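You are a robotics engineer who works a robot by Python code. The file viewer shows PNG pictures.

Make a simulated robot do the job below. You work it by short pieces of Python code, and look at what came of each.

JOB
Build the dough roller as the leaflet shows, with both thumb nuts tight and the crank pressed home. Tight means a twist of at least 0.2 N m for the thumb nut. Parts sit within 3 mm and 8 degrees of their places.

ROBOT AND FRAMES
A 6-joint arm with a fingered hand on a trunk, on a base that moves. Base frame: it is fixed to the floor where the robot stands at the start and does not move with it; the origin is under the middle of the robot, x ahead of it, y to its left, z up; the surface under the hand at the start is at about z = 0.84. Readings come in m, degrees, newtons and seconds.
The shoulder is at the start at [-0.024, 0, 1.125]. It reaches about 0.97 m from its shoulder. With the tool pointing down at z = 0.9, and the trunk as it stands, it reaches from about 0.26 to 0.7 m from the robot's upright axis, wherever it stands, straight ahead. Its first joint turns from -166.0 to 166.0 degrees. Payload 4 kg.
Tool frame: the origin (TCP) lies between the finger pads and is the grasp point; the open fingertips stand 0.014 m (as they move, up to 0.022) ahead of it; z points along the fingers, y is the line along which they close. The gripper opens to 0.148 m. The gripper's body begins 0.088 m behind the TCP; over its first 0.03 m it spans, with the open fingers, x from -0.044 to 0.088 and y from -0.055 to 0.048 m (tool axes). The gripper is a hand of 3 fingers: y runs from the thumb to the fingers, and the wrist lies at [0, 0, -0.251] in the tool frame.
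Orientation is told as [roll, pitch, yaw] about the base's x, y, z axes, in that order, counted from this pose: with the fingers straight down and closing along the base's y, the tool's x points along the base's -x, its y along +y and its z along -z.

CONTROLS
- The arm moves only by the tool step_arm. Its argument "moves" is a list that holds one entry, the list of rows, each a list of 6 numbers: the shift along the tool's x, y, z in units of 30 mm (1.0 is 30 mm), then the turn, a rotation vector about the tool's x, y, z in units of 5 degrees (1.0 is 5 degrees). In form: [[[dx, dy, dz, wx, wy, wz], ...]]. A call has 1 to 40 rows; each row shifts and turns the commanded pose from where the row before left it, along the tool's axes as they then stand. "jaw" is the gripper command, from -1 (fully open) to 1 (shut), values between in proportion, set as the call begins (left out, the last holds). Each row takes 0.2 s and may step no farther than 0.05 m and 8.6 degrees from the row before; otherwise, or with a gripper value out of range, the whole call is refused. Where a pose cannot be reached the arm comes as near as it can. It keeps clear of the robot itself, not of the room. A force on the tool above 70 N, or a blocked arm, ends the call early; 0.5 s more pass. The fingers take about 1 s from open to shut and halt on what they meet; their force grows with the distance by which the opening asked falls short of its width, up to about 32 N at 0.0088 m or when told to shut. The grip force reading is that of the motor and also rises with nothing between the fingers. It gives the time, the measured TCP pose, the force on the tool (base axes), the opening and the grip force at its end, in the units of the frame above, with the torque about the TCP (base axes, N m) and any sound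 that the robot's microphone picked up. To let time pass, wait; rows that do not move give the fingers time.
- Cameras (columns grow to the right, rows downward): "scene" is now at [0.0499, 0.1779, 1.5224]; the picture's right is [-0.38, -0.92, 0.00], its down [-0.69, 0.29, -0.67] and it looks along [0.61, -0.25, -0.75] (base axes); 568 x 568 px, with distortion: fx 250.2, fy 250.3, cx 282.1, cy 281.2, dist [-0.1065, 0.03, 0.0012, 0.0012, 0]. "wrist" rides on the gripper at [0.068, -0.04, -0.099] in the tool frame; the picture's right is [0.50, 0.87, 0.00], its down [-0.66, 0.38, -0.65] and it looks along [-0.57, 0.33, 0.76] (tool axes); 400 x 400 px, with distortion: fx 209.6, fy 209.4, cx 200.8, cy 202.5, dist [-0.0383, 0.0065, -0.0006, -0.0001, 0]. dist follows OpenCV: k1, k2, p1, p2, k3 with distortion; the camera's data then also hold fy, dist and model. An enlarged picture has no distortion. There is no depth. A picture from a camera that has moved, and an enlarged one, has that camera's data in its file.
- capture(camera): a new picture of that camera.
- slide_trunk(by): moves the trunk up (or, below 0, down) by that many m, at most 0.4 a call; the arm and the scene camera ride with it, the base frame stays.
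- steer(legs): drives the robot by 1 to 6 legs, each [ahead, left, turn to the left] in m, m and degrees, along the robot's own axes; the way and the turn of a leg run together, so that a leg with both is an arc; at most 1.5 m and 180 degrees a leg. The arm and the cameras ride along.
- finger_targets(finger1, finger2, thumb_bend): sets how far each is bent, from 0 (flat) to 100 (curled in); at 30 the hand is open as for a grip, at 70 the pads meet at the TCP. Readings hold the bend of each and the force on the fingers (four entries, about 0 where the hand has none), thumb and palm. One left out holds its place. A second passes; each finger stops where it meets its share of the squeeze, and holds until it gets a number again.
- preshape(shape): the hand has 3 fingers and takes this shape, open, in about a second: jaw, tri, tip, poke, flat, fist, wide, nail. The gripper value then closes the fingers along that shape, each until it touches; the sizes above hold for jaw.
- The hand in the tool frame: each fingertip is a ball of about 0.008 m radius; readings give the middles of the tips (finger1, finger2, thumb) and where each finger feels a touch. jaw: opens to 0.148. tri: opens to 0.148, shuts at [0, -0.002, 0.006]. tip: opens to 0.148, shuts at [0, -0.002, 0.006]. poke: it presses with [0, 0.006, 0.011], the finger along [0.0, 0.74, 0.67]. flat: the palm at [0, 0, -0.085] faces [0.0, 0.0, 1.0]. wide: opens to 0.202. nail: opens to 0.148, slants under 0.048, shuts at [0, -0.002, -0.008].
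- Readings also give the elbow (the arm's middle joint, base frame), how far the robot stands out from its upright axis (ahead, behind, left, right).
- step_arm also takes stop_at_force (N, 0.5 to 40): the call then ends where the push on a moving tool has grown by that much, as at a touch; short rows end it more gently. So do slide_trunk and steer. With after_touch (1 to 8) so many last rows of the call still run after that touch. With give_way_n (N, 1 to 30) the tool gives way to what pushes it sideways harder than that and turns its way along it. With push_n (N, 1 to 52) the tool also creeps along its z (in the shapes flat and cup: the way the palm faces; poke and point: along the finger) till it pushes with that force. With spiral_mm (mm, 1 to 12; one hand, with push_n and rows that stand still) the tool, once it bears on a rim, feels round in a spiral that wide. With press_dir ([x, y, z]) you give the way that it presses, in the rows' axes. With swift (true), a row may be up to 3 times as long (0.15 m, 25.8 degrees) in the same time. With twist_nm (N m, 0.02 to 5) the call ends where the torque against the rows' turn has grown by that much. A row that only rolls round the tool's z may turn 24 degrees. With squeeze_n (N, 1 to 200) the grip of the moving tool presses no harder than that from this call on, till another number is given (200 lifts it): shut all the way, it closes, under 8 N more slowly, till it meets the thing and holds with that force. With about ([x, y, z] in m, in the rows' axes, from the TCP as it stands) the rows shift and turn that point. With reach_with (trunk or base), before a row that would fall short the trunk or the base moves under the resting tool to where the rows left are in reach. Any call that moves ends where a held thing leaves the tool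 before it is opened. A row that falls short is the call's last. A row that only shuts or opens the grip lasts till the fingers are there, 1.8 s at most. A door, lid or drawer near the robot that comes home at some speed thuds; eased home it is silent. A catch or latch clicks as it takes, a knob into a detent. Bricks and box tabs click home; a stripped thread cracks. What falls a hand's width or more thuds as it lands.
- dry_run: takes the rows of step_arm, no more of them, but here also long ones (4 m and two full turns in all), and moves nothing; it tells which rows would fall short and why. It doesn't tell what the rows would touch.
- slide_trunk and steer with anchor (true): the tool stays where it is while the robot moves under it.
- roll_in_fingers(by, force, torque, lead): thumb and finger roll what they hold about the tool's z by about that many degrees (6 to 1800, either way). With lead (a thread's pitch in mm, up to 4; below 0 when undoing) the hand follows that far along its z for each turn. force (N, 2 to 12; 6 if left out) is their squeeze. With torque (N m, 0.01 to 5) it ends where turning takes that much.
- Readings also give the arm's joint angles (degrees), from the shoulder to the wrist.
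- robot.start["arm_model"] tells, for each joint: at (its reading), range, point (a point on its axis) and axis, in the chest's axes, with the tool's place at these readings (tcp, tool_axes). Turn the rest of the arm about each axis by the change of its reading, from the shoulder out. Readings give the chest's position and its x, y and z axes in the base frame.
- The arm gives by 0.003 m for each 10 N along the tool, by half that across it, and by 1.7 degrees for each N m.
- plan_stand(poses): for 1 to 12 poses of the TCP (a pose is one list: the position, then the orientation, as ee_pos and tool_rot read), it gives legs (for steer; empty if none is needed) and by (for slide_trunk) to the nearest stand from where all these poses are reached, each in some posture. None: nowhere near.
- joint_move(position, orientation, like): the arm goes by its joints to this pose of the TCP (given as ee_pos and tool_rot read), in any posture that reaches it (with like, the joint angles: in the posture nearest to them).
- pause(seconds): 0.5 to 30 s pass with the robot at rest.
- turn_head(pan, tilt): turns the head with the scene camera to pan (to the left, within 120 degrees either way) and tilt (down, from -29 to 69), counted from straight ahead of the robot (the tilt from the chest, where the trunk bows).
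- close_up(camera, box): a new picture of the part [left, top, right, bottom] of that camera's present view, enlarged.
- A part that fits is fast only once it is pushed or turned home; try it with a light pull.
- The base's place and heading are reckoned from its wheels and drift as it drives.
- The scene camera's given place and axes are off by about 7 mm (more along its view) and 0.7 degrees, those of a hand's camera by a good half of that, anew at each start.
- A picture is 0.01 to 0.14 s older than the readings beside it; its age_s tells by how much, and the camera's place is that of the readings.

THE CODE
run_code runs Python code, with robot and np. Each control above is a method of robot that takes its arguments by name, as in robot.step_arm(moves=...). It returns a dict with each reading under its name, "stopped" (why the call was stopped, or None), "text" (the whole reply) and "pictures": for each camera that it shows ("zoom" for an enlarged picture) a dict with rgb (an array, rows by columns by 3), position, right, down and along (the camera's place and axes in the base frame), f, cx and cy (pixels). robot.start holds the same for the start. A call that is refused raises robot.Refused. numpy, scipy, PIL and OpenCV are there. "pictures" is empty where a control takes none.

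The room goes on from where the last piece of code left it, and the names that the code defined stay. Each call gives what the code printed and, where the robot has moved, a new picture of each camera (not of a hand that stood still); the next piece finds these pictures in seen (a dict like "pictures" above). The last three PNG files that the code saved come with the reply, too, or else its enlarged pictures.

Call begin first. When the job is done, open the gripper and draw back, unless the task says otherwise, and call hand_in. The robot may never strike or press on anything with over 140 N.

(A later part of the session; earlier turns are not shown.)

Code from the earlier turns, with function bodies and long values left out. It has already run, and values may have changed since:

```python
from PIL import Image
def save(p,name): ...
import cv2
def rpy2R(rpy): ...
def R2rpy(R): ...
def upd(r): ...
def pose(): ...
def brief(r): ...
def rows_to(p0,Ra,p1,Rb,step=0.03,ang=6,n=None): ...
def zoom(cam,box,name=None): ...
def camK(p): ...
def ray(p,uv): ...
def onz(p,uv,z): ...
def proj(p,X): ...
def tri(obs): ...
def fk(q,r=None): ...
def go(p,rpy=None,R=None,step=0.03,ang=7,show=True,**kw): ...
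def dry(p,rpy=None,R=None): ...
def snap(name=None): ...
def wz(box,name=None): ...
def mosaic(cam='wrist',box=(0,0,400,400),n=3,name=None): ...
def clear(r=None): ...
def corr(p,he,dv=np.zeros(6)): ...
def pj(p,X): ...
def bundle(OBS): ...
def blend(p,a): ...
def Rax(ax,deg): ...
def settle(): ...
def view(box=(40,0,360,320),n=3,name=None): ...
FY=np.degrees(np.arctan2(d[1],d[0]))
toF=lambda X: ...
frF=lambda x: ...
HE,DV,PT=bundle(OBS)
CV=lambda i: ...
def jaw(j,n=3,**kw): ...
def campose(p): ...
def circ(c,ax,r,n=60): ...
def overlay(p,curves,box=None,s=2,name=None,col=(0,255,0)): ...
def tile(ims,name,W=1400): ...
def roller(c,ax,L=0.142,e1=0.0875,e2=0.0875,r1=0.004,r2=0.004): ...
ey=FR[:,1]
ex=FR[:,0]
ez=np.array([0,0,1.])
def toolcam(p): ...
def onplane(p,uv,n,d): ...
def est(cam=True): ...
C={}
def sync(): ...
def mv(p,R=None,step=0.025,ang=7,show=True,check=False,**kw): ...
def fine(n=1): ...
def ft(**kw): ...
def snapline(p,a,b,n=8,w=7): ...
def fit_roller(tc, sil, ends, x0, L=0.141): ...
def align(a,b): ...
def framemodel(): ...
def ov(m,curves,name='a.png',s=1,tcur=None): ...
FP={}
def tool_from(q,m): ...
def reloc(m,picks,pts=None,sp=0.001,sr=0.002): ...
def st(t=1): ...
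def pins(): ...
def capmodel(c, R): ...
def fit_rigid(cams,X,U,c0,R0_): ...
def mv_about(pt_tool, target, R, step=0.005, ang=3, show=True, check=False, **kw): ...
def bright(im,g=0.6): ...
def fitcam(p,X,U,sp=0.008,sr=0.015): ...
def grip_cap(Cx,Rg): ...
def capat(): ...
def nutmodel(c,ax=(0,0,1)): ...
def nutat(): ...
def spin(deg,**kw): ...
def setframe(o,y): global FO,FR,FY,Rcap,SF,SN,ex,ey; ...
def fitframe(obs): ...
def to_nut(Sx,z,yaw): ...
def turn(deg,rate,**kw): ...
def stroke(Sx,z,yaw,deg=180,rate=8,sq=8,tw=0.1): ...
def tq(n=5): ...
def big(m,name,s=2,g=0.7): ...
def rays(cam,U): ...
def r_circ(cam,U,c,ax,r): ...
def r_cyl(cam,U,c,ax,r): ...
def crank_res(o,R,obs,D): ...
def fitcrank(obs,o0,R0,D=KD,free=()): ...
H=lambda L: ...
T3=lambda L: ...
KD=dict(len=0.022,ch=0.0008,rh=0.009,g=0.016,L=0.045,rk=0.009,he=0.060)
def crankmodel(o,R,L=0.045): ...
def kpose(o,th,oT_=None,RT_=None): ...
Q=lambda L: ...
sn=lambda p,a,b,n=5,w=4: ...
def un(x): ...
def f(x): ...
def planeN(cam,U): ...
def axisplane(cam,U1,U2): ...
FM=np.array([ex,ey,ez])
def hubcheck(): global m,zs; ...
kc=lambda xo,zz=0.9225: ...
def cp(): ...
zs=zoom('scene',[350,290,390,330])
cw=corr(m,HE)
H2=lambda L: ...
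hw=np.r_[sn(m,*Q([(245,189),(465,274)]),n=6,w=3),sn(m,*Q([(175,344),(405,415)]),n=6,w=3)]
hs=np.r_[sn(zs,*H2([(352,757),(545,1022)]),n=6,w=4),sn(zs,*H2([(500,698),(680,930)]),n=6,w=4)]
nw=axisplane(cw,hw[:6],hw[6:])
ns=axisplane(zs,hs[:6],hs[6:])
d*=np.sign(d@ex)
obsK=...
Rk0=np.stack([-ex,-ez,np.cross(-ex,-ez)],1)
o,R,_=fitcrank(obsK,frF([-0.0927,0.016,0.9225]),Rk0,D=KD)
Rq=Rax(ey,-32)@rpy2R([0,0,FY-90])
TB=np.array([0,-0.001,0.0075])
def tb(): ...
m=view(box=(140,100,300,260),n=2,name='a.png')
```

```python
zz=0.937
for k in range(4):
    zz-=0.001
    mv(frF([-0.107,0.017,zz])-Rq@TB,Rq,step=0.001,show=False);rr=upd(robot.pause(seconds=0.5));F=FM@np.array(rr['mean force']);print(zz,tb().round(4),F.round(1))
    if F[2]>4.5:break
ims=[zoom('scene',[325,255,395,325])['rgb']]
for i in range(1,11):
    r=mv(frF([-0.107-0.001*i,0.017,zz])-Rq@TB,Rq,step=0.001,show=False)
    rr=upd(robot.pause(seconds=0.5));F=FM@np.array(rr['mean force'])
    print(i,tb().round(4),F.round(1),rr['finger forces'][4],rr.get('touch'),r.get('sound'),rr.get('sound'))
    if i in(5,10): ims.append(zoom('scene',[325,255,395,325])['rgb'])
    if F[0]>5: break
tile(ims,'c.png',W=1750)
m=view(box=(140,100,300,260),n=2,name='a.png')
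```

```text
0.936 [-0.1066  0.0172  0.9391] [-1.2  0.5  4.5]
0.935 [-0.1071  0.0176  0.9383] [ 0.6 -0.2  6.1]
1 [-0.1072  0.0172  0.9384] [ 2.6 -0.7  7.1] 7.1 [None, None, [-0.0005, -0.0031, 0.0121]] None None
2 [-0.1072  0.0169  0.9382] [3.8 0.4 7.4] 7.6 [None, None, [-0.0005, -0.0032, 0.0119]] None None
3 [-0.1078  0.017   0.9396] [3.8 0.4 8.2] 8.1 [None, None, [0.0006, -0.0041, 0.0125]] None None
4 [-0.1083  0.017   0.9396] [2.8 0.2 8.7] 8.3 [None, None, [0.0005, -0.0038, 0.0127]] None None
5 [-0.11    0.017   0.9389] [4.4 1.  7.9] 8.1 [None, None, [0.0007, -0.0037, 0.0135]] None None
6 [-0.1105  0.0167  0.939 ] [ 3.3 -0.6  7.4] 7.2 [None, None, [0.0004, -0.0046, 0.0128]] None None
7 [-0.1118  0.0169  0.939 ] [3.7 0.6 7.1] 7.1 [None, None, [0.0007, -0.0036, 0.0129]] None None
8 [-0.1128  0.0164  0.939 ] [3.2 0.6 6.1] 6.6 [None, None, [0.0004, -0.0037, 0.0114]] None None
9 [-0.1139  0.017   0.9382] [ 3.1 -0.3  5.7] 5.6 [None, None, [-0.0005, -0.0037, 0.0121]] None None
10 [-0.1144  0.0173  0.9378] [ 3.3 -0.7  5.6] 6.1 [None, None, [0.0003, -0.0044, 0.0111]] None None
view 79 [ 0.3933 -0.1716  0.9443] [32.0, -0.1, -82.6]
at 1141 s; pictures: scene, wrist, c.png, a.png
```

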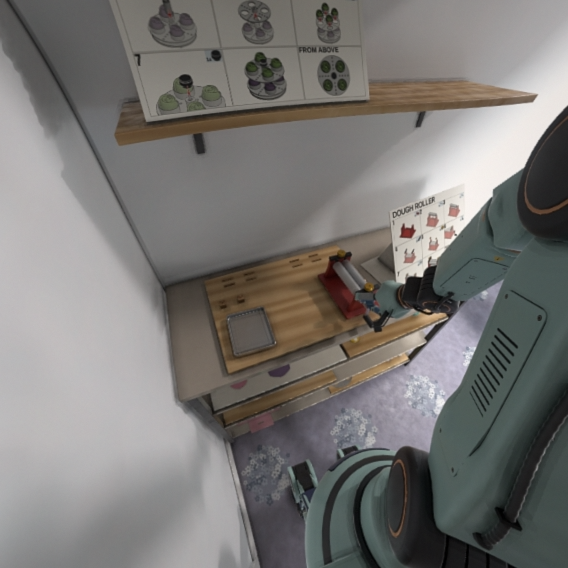

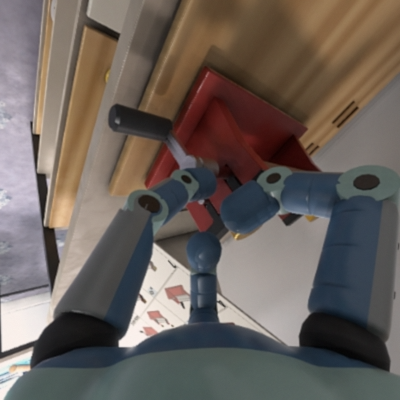

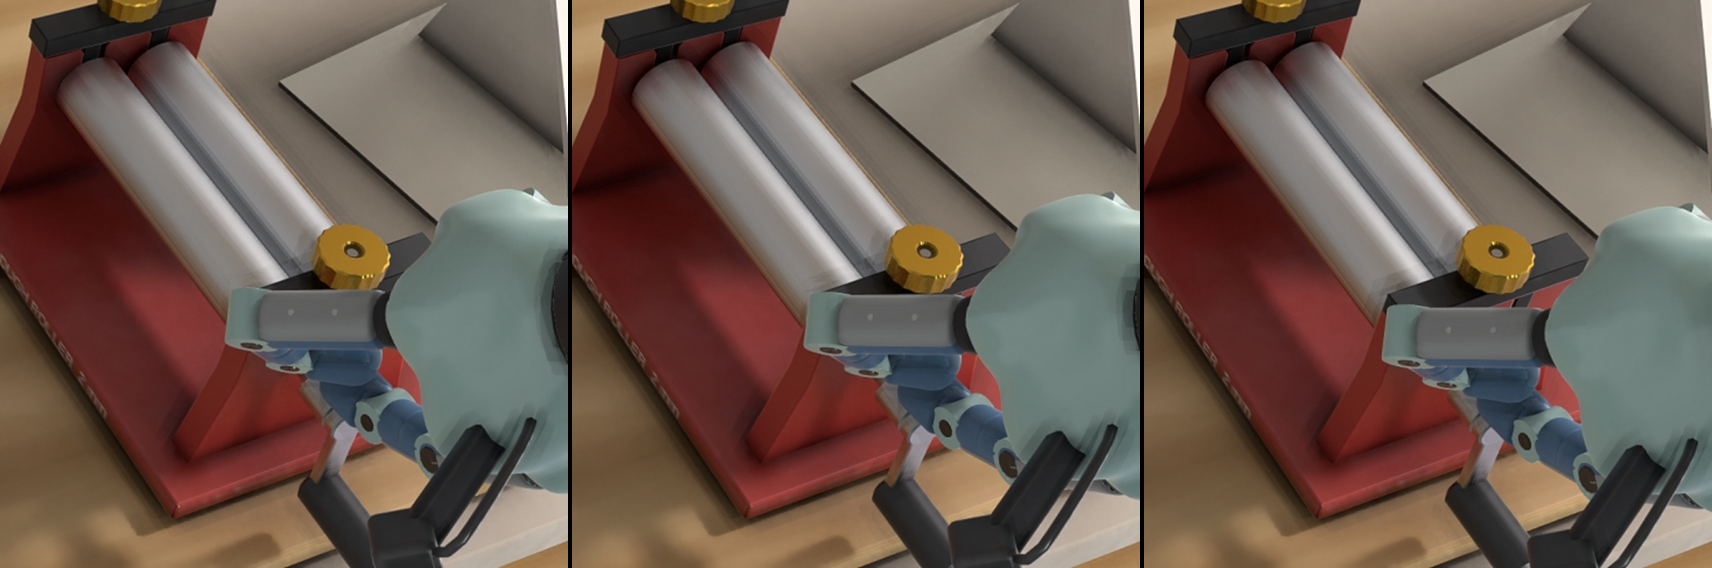

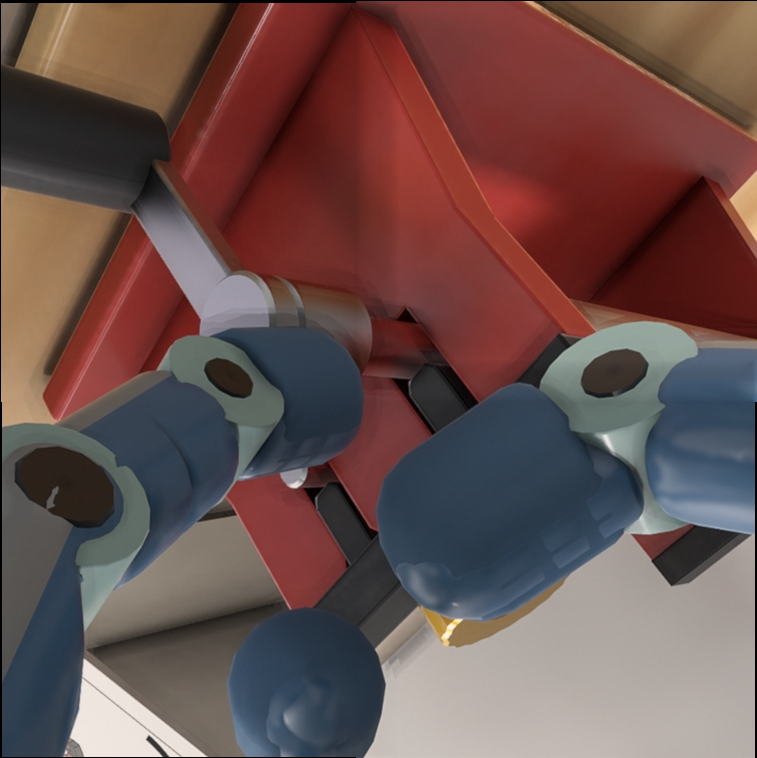

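```python
mv(frF([-0.120,0.017,0.950])-Rq@TB,Rq,step=0.003)
mv(frF([-0.200,0.017,0.975])-Rq@TB,Rq,step=0.012,check=True)
settle()
ms=blend(mosaic('scene',box=(312,240,402,335),n=2),0.5)
Image.fromarray(bright(ms['rgb'],0.7)).save('a.png');print(ms['rgb'].shape)
```

```text
pos [0.3867, -0.1745, 0.9579] rot [31.9, 0.0, -82.6] F [0.0, 0.1, 1.1] T [0.01, -0.01, -0.01] w 0.0001 gf 0.1 stop None
pos [0.3082, -0.1823, 0.9831] rot [31.9, 0.0, -82.6] F [0.3, -1.0, -0.9] T [-0.01, 0.01, 0.0] w 0.0001 gf 0.0 stop None
(1084, 1055, 3)
at 1144 s; pictures: scene, wrist, a.png
```

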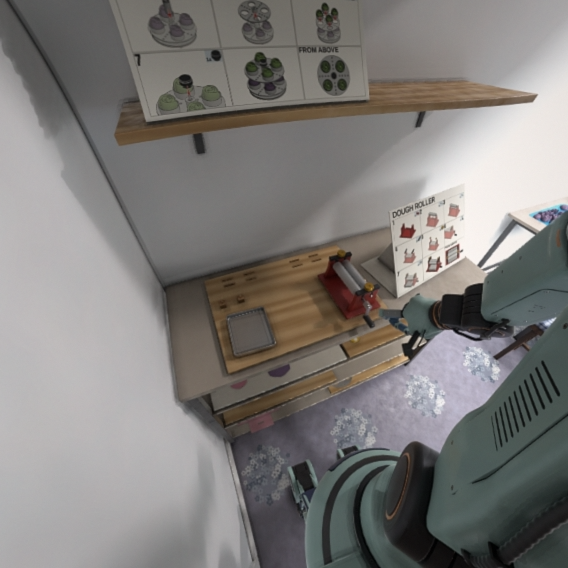

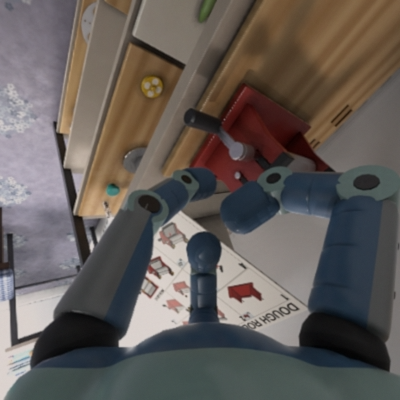

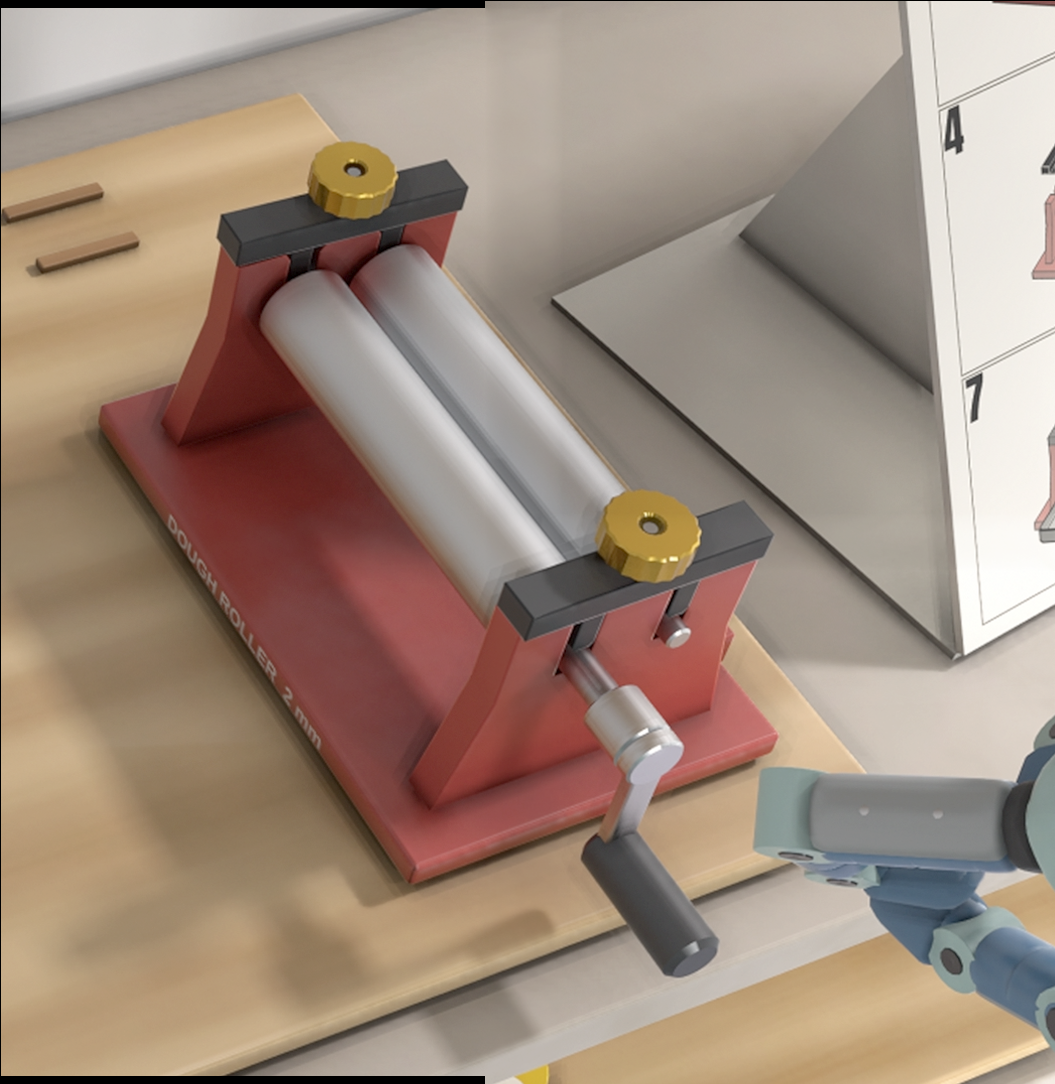

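```python
L=[sn(ms,(104,429),(402,871),n=14,w=4),sn(ms,(272,340),(476,608),n=12,w=4),sn(ms,(455,281),(612,474),n=10,w=3)]
N=np.array([planeN(ms,l) for l in L]);d=np.linalg.svd(N)[2][2];d*=np.sign(d@ex);print('d',(FM@d).round(4),N@d)
h1=sn(ms,(587,862),(658,963),n=8,w=4);h2=sn(ms,(643,839),(708,925),n=8,w=4)
nh=axisplane(ms,h1,h2);print('n',(FM@nh).round(3),'n.d',nh@d,'droop deg if no yaw',np.degrees(-(nh@d)/nh[2]))
im=bright(ms['rgb'],0.7).copy()
for u in np.r_[L[0],L[1],L[2],h1,h2]: cv2.circle(im,tuple(int(v) for v in u+0.5),1,(0,255,0),-1)
Image.fromarray(im[230:1000,80:800]).save('a.png')
```

```text
d [ 0.6956  0.3564 -0.6238] [-0.0051  0.0125 -0.0075]
n [0.648 0.051 0.76 ] n.d -0.005539573150224948 droop deg if no yaw 0.417483825865564
at 1144 s; pictures: a.png
```

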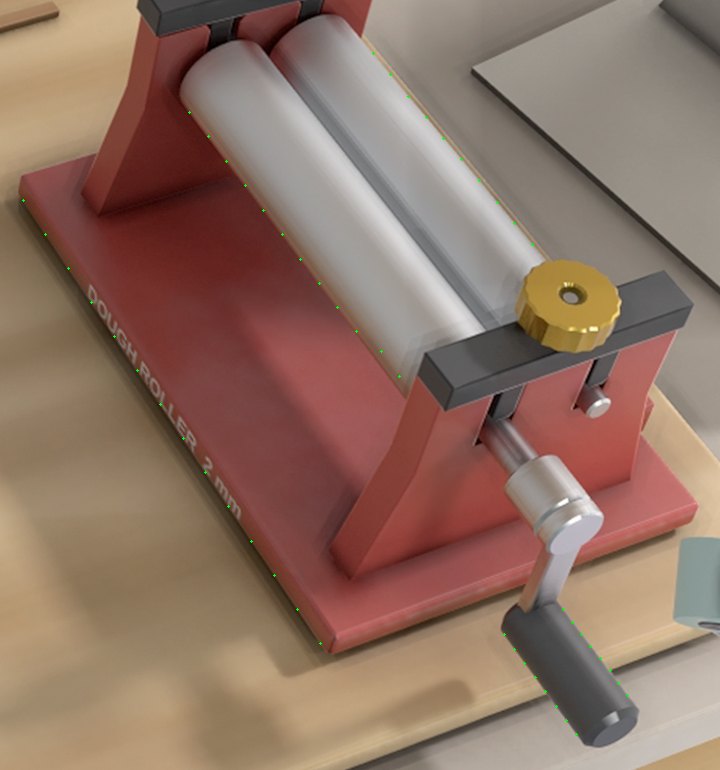

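```python
ms=mosaic('scene',box=(312,240,402,335),n=2);ms.pop('tcp')
L=[sn(ms,(104,429),(402,871),n=14,w=4),sn(ms,(272,340),(476,608),n=12,w=4),sn(ms,(455,281),(612,474),n=10,w=3)]
N=np.array([planeN(ms,l) for l in L]);print((N@FM.T).round(4))
h1=sn(ms,(587,862),(658,963),n=8,w=4);h2=sn(ms,(643,839),(708,925),n=8,w=4)
print((FM@planeN(ms,h1)).round(4),(FM@planeN(ms,h2)).round(4),(FM@axisplane(ms,h1,h2)).round(4))
```

```text
[[-0.0097 -0.8856  0.4644]
 [-0.0094  0.837  -0.5472]
 [-0.0095 -0.7992  0.6009]]
[-0.0096 -0.856   0.5169] [-0.0084 -0.8433  0.5373] [-0.009  -0.8497  0.5271]
at 1144 s; pictures: 1884_zoom.png, 1885_zoom.png, 1886_zoom.png
```

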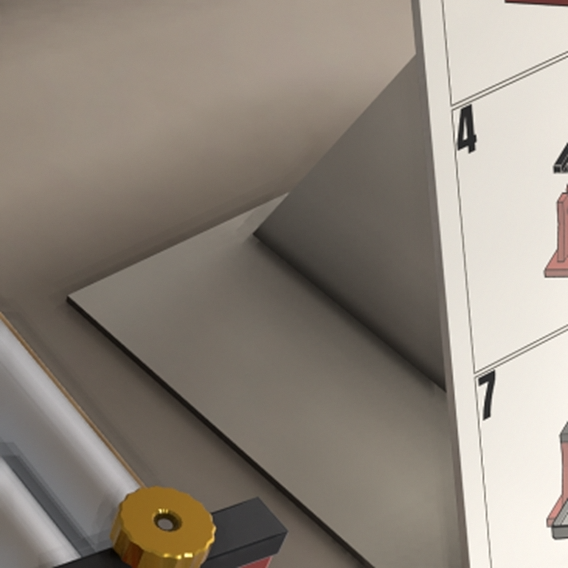

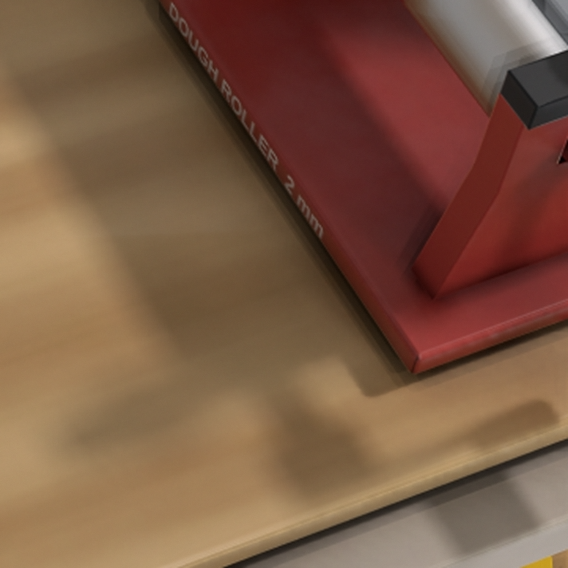

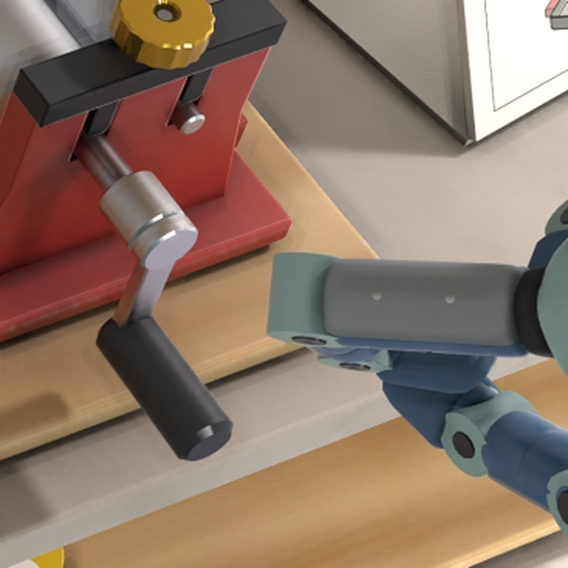

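```python
mv(frF([-0.215,0.03,0.975]),Rq,step=0.012,check=True)
upd(robot.preshape(shape='jaw'))
ft(finger1=69,finger2=69,thumb_bend=52)
Rh=Rax(ey,-8)@rpy2R([0,0,FY]);print(FM@Rh)
mv(frF([-0.200,0.034,0.965]),Rh,step=0.012,ang=5,check=True)
mv(frF([-0.190,0.034,0.900]),Rh,step=0.01,check=True,stop_at_force=4)
m=view(box=(60,60,380,380),n=2)
ov(m,kc(-0.094)+framemodel(),name='a.png',s=1.3)
```

```text
Traceback (most recent call last):
  File "code156", line 1, in <module>
    mv(frF([-0.215,0.03,0.975]),Rq,step=0.012,check=True)
    ~~^^^^^^^^^^^^^^^^^^^^^^^^^^^^^^^^^^^^^^^^^^^^^^^^^^^
  File "code20", line 25, in mv
    if 'every row is in reach' not in t: raise RuntimeError(t)
                                         ^^^^^^^^^^^^^^^^^^^^^
RuntimeError: would fall short: row 2 (row 2: joint 3 at its end (1 is at the shoulder); short by 0.007 m and 0.0 degrees; the last pose is in reach with the trunk moved by -0.05 m; with reach_with the robot looks for a place from which the rows are in reach)
fingertips at the last pose, as now bent (base frame): [[0.283, -0.156, 1.009], [0.288, -0.19, 1.008], [0.298, -0.172, 0.971]]
at 1144 s; pictures: scene, wrist
```

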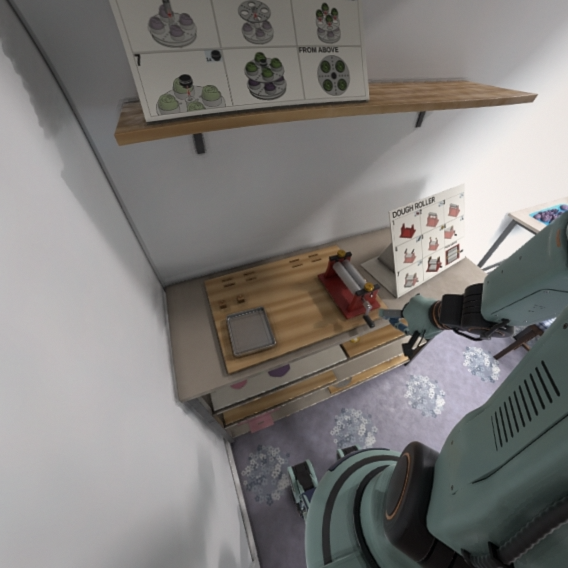

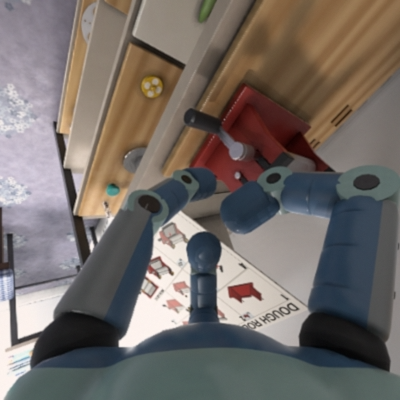

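```python
Rh=Rax(ey,-8)@rpy2R([0,0,FY]);print(FM@Rh)
mv(frF([-0.195,0.034,0.985]),Rax(ey,-8)@rpy2R([0,0,FY-90]),step=0.012,ang=4,check=True)
upd(robot.preshape(shape='jaw'))
ft(finger1=69,finger2=69,thumb_bend=52)
mv(frF([-0.195,0.034,0.975]),Rh,step=0.012,ang=5,check=True)
mv(frF([-0.185,0.034,0.900]),Rh,step=0.01,check=True,stop_at_force=4)
m=view(box=(60,60,380,380),n=2)
ov(m,kc(-0.094)+framemodel(),name='a.png',s=1.3)
```

```text
[[-0.9903  0.      0.1392]
 [-0.      1.      0.    ]
 [-0.1392  0.     -0.9903]]
pos [0.3156, -0.1654, 0.9861] rot [8.0, -0.1, -83.0] F [0.3, -0.8, -0.1] T [0.01, 0.02, 0.01] w 0.0001 gf 0.0 stop None
bend [47.0, 46.0, 37.0] tips [[0.0431, 0.0244, 0.0118], [-0.0432, 0.0254, 0.0119], [0.0005, -0.0606, 0.0105]] ff [0.1, 0.0, 0.0, 0.0, 0.0, 0.0] F [-0.2, 0.5, -0.1] gf 0.1 touch None
pos [0.3147, -0.1652, 0.9759] rot [0.0, -8.1, 7.4] F [-0.1, -0.1, 0.2] T [0.02, 0.0, 0.0] w 0.0324 gf 0.1 stop None
pos [0.3248, -0.1656, 0.8996] rot [0.0, -8.1, 7.3] F [-0.1, -0.2, 0.4] T [0.01, 0.02, 0.01] w 0.0324 gf 0.1 stop None
view 80 [ 0.3248 -0.1656  0.8999] [0.0, -8.1, 7.3]
at 1156 s; pictures: scene, wrist, a.png
```

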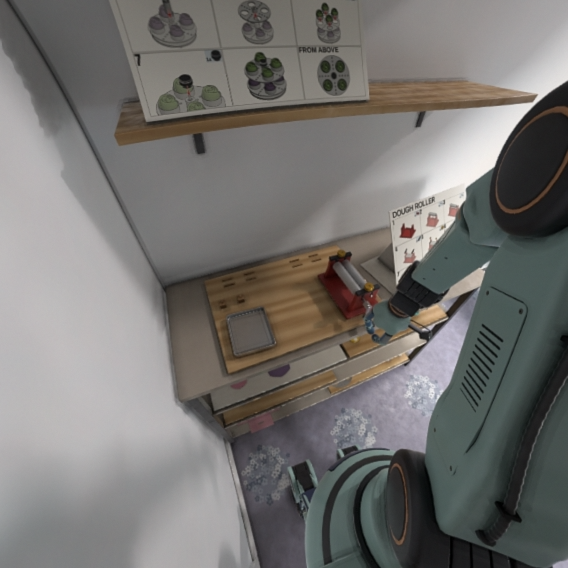

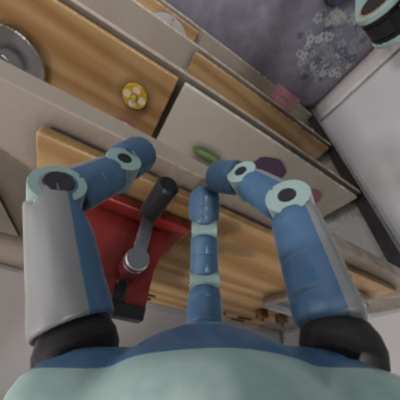

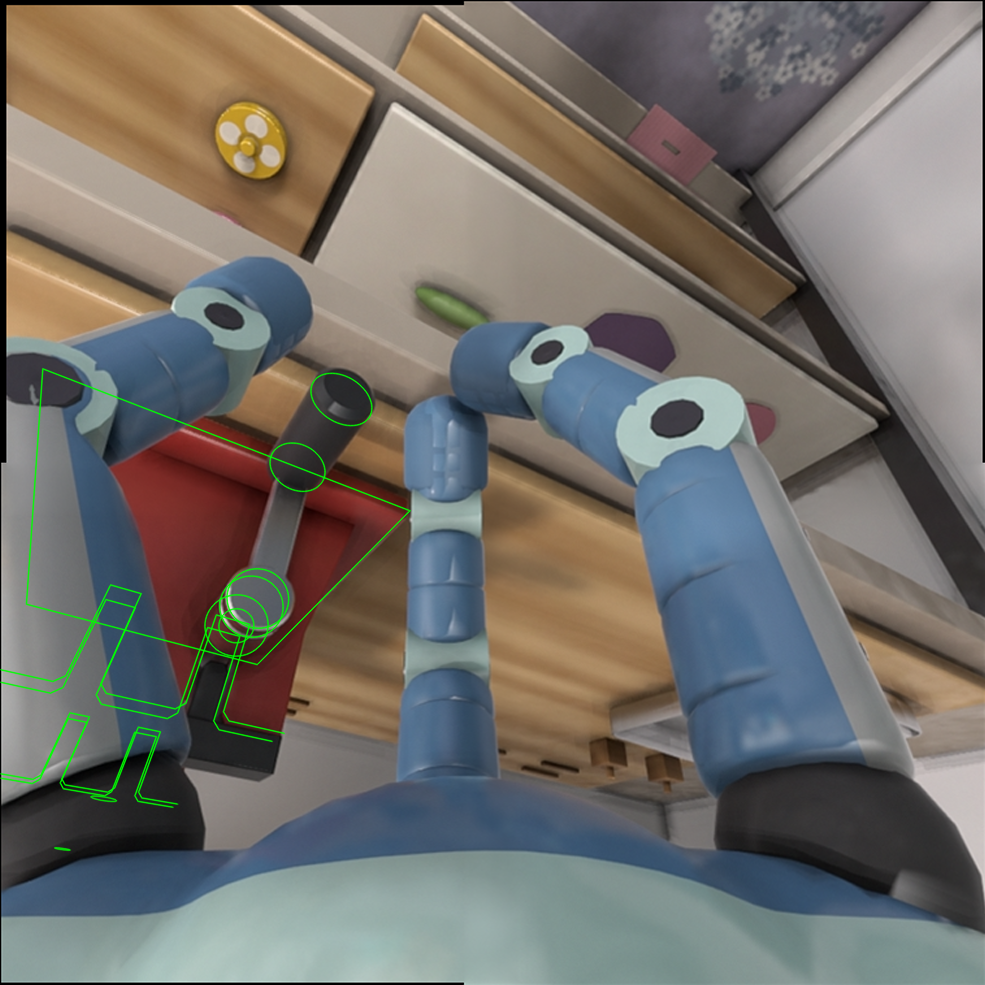

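```python
mv(frF([-0.170,0.0325,0.8845]),Rh,step=0.005,check=True,stop_at_force=3)
mv(frF([-0.140,0.0325,0.8845]),Rh,step=0.003,check=True,stop_at_force=2.5)
st(0.5)
m0=view(box=(60,100,300,340),n=2)
ov(m0,kc(-0.094)+framemodel(),name='a.png',s=1.3)
zoom('scene',[335,270,405,340],'b.png')
```

```text
pos [0.339, -0.1641, 0.8848] rot [0.0, -8.1, 7.3] F [-0.9, 0.0, -0.2] T [-0.01, 0.0, 0.03] w 0.0324 gf 0.1 stop None
pos [0.3701, -0.1601, 0.8828] rot [0.0, -8.1, 7.3] F [0.1, 0.0, -0.2] T [0.01, 0.0, 0.01] w 0.0324 gf 0.0 stop None
F [-0.02, 0.14, -0.24] T [-0.01, -0.02, -0.04] ff [0.0, 0.0, 0.0, 0.1, 0.1, 0.1] touch None tips [[0.0088, 0.0058, 0.0058], [-0.0083, 0.0049, 0.0058], [-0.0009, -0.0409, 0.0061]] [69.0, 69.0, 52.0]
view 81 [ 0.3699 -0.1602  0.8828] [0.0, -8.1, 7.3]
at 1161 s; pictures: scene, wrist, a.png, b.png
```

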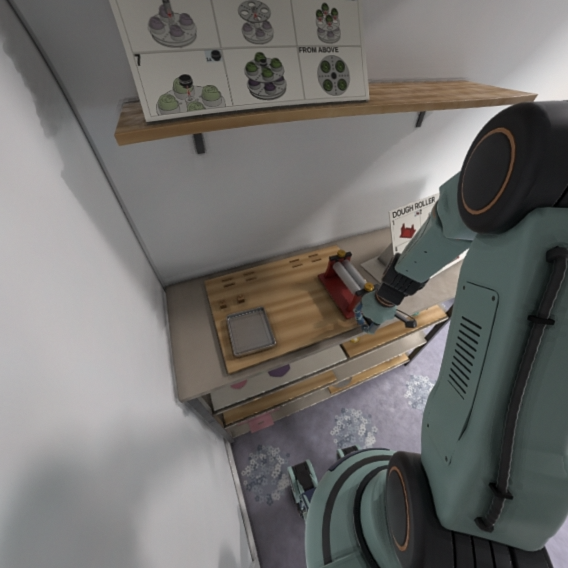

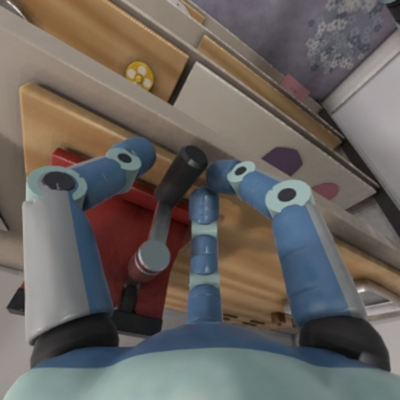

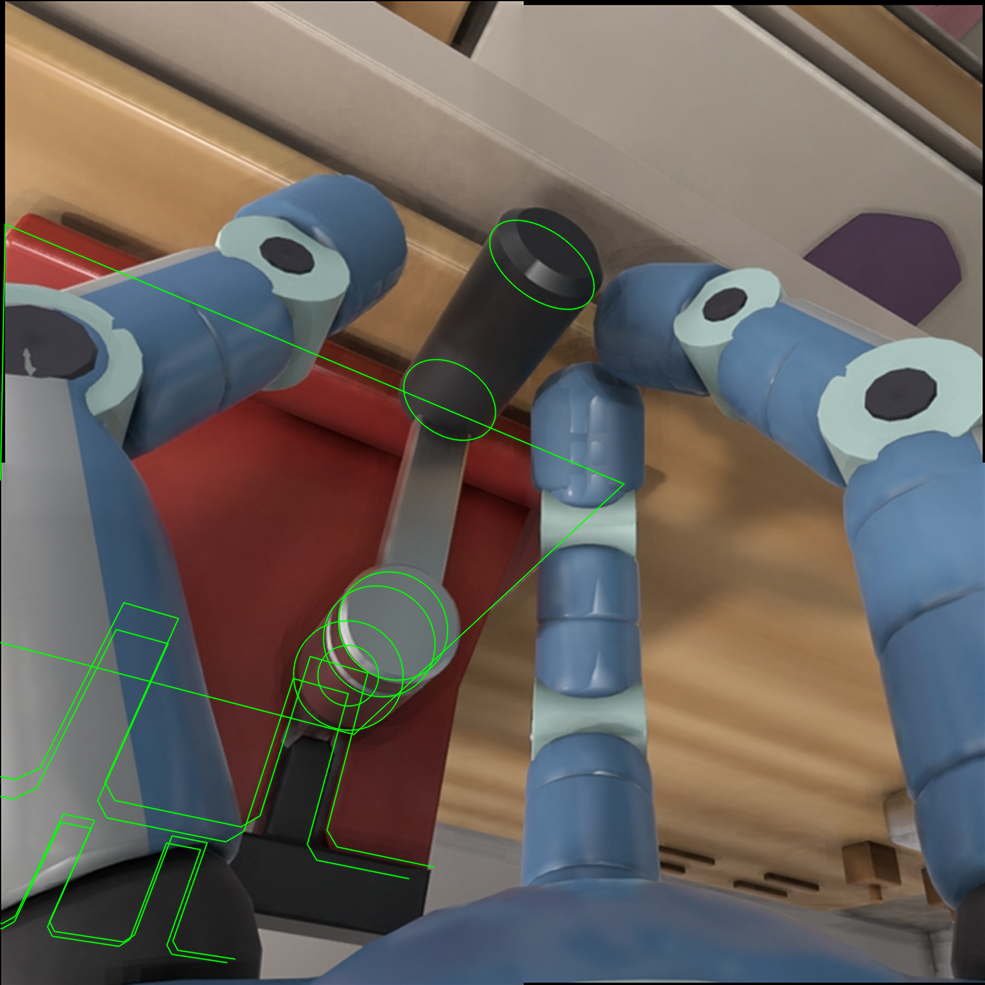

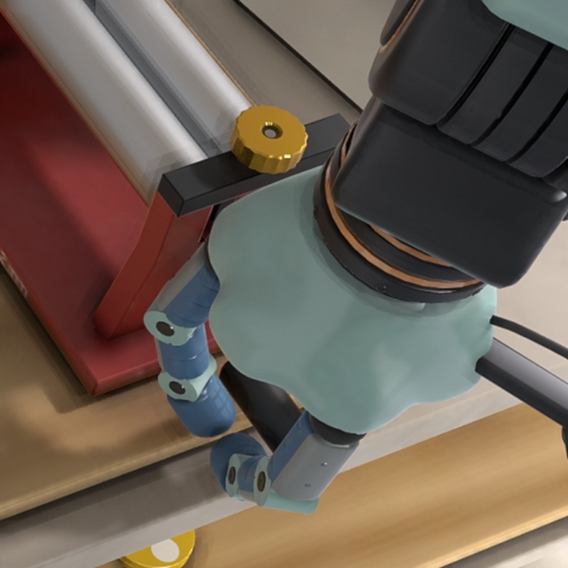

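```python
mv(C['p']+ex*0.002,Rh,step=0.001,stop_at_force=2.5)
r=jaw(1,n=6,squeeze_n=10);brief(r)
st(0.6)
m1=view(box=(100,120,260,320),n=1)
Pg=C['p'].copy()
def pf():
    rr=upd(robot.pause(seconds=0.5));F=FM@np.array(rr['mean force']);p,R=est();print(toF(p).round(4),F.round(1),rr['finger forces'],rr.get('sound'));return F
pf()
for i in range(1,7):
    mv(Pg-ex*0.001*i,Rh,step=0.001,show=False);F=pf()
    if F[0]>5:break
m2=view(box=(100,120,260,320),n=1)
tile([cv2.resize(bright(x['rgb'],0.7),None,fx=1.7,fy=1.7) for x in (m1,m2)],'a.png')
```

```text
pos [0.3713, -0.1608, 0.8842] rot [0.0, -8.1, 7.3] F [0.0, 0.4, 0.4] T [-0.04, 0.02, 0.0] w 0.0324 gf 0.1 stop None
pos [0.3705, -0.1607, 0.883] rot [0.0, -8.1, 7.3] F [-1.1, -0.2, 0.4] T [0.02, 0.0, 0.02] w 0.0165 gf 10.0 stop None
F [-0.37, 0.13, 0.01] T [0.05, 0.0, -0.03] ff [0.0, 0.1, 0.0, 0.0, 8.0, 0.0] touch [None, None, [0.0, -0.0213, 0.0057]] tips [[0.005, 0.0012, 0.0071], [-0.0063, 0.0018, 0.0059], [-0.0004, -0.0273, 0.0066]] [71.0, 71.0, 59.0]
view 82 [ 0.3705 -0.1607  0.883 ] [0.0, -8.1, 7.3]
[-0.1382  0.0316  0.884 ] [-1.2  0.1  0.1] [0.0, 0.0, 0.0, 0.0, 7.9, 0.0] None
[-0.1384  0.0327  0.8838] [ 0.4  0.5 -0.1] [0.0, 0.0, 0.0, 0.0, 8.2, 0.0] None
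[-0.1392  0.0326  0.8837] [ 3.1 -0.1 -0.2] [0.1, 0.0, 0.1, 0.0, 8.1, 0.1] None
[-0.1398  0.0317  0.8834] [5.2 0.1 0.1] [0.1, 0.0, 0.1, 0.0, 7.8, 0.1] None
view 83 [ 0.3698 -0.1602  0.8826] [-0.2, -8.3, 7.5]
at 1170 s; pictures: scene, wrist, a.png
```

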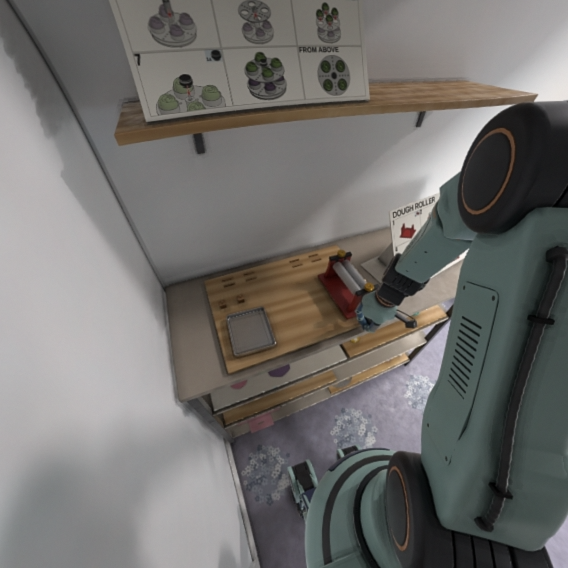

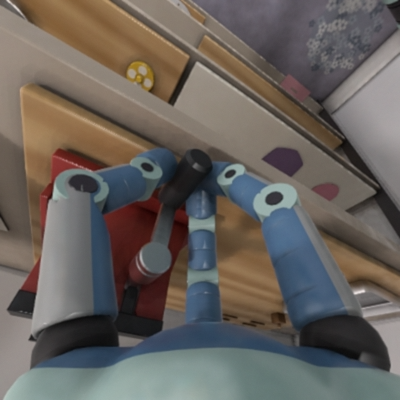

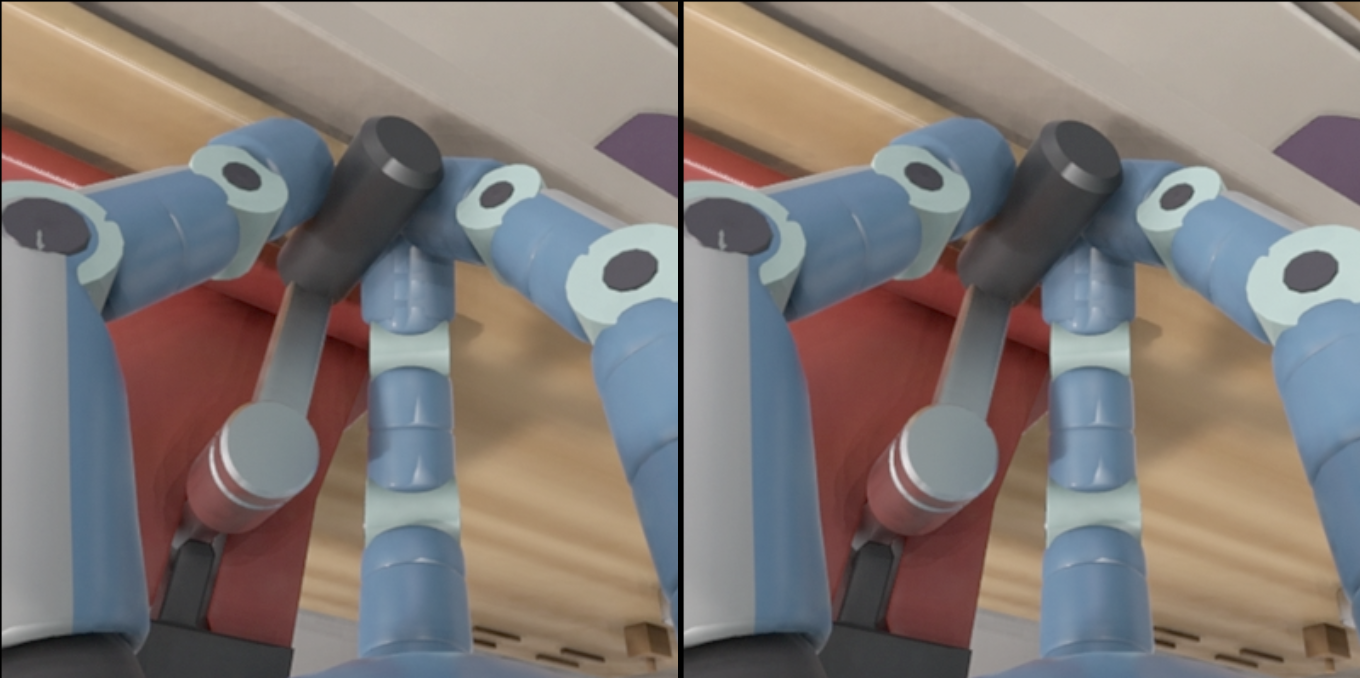

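```python
mv(Pg-ex*0.0005,Rh,step=0.001,show=False);pf()
ft(finger1=68,finger2=68,thumb_bend=52)
st(0.8)
mv(C['p']+ey*0.002,Rh,step=0.001,stop_at_force=2.5)
mv(frF([-0.180,0.035,0.890]),Rh,step=0.005,check=True,stop_at_force=3)
mv(frF([-0.185,0.035,0.98]),Rh,step=0.015,check=True)
R1=rpy2R([0,0,FY])
mv(frF([-0.13,0.16,1.0]),R1,step=0.02,check=True)
upd(robot.preshape(shape='jaw'));
zoom('scene',[315,240,400,335],'a.png')
zoom('scene',[215,295,290,370],'b.png')
zoom('scene',[385,225,465,305],'c.png')
```

```text
[-0.1386  0.033   0.884 ] [-0.1 -0.   0.1] [0.0, 0.0, 0.1, 0.0, 8.3, 0.1] None
bend [68.0, 68.0, 52.0] tips [[0.01, 0.0062, 0.0055], [-0.0102, 0.0059, 0.0069], [0.0004, -0.041, 0.0057]] ff [0.1, 0.1, 0.0, 0.1, 0.1, 0.1] F [-0.5, -0.2, -0.5] gf 0.0 touch None
F [0.1, -0.01, 0.09] T [0.0, 0.01, 0.0] ff [0.0, 0.0, 0.0, 0.0, 0.1, 0.1] touch None tips [[0.01, 0.0062, 0.0055], [-0.0102, 0.0059, 0.0069], [0.0004, -0.041, 0.0057]] [68.0, 68.0, 52.0]
pos [0.369, -0.1581, 0.8843] rot [-0.1, -8.1, 7.4] F [-0.8, -0.3, 0.0] T [0.0, 0.0, 0.01] w 0.0329 gf 0.1 stop None
pos [0.3286, -0.163, 0.8892] rot [-0.2, -8.3, 7.4] F [0.1, -0.2, 1.0] T [-0.03, 0.03, 0.01] w 0.0329 gf 0.0 stop None
pos [0.3233, -0.1635, 0.9789] rot [-0.2, -8.3, 7.4] F [0.0, -0.5, 0.0] T [-0.02, 0.01, 0.02] w 0.0329 gf 0.0 stop None
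pos [0.3629, -0.0323, 0.9992] rot [-0.2, -0.3, 7.3] F [0.1, -0.8, -1.3] T [0.01, 0.02, 0.03] w 0.0329 gf 0.1 stop None
at 1181 s; pictures: scene, wrist, a.png, b.png, c.png
```

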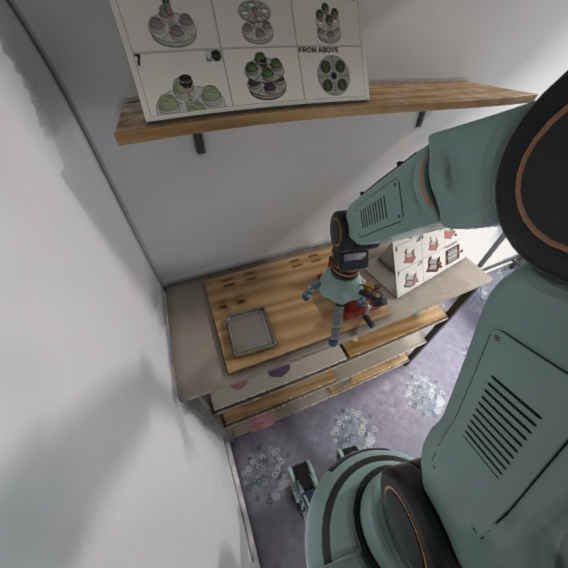

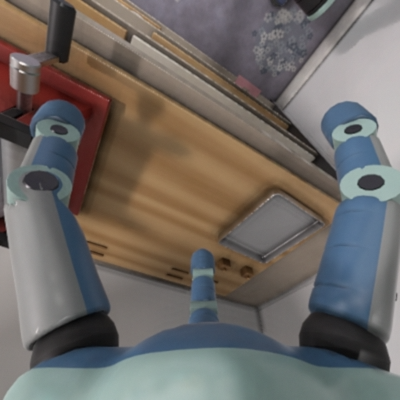

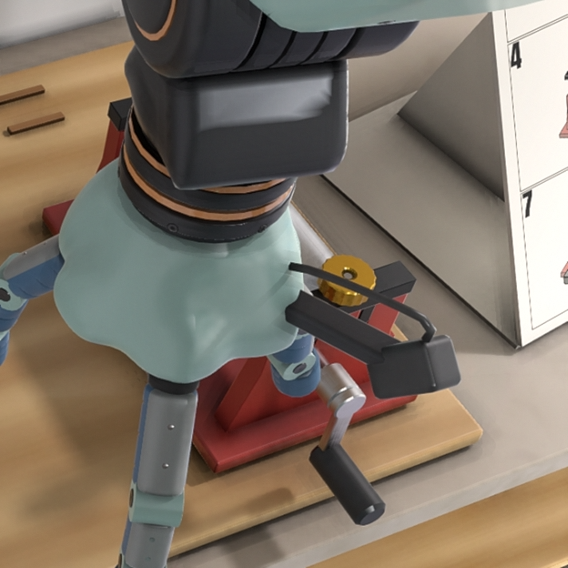

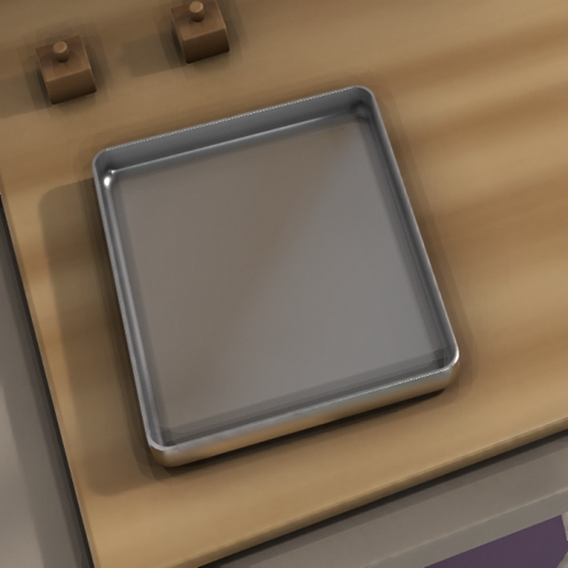

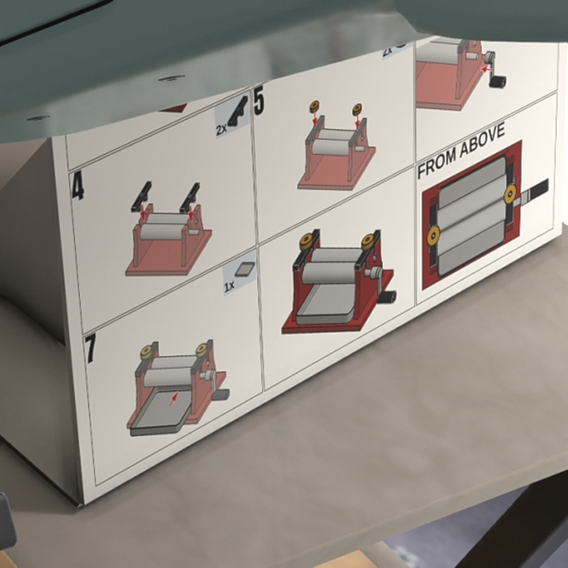

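```python
mv(frF([-0.04,0.33,1.0]),R1,step=0.025,check=True)
m=view(box=(40,40,380,380),n=3,name='a.png');mt1=m
z1=zoom('scene',[438,238,466,272]);z2=zoom('scene',[420,252,446,280])
tile([z1['rgb'],z2['rgb']],'b.png')
```

```text
pos [0.4307, 0.1489, 0.9975] rot [-0.2, -0.1, 7.3] F [-0.3, -0.2, -0.5] T [0.0, 0.01, -0.02] w 0.1466 gf 0.1 stop None
view 84 [0.4306 0.1485 0.9976] [-0.1, -0.1, 7.3]
at 1183 s; pictures: scene, wrist, a.png, b.png
```

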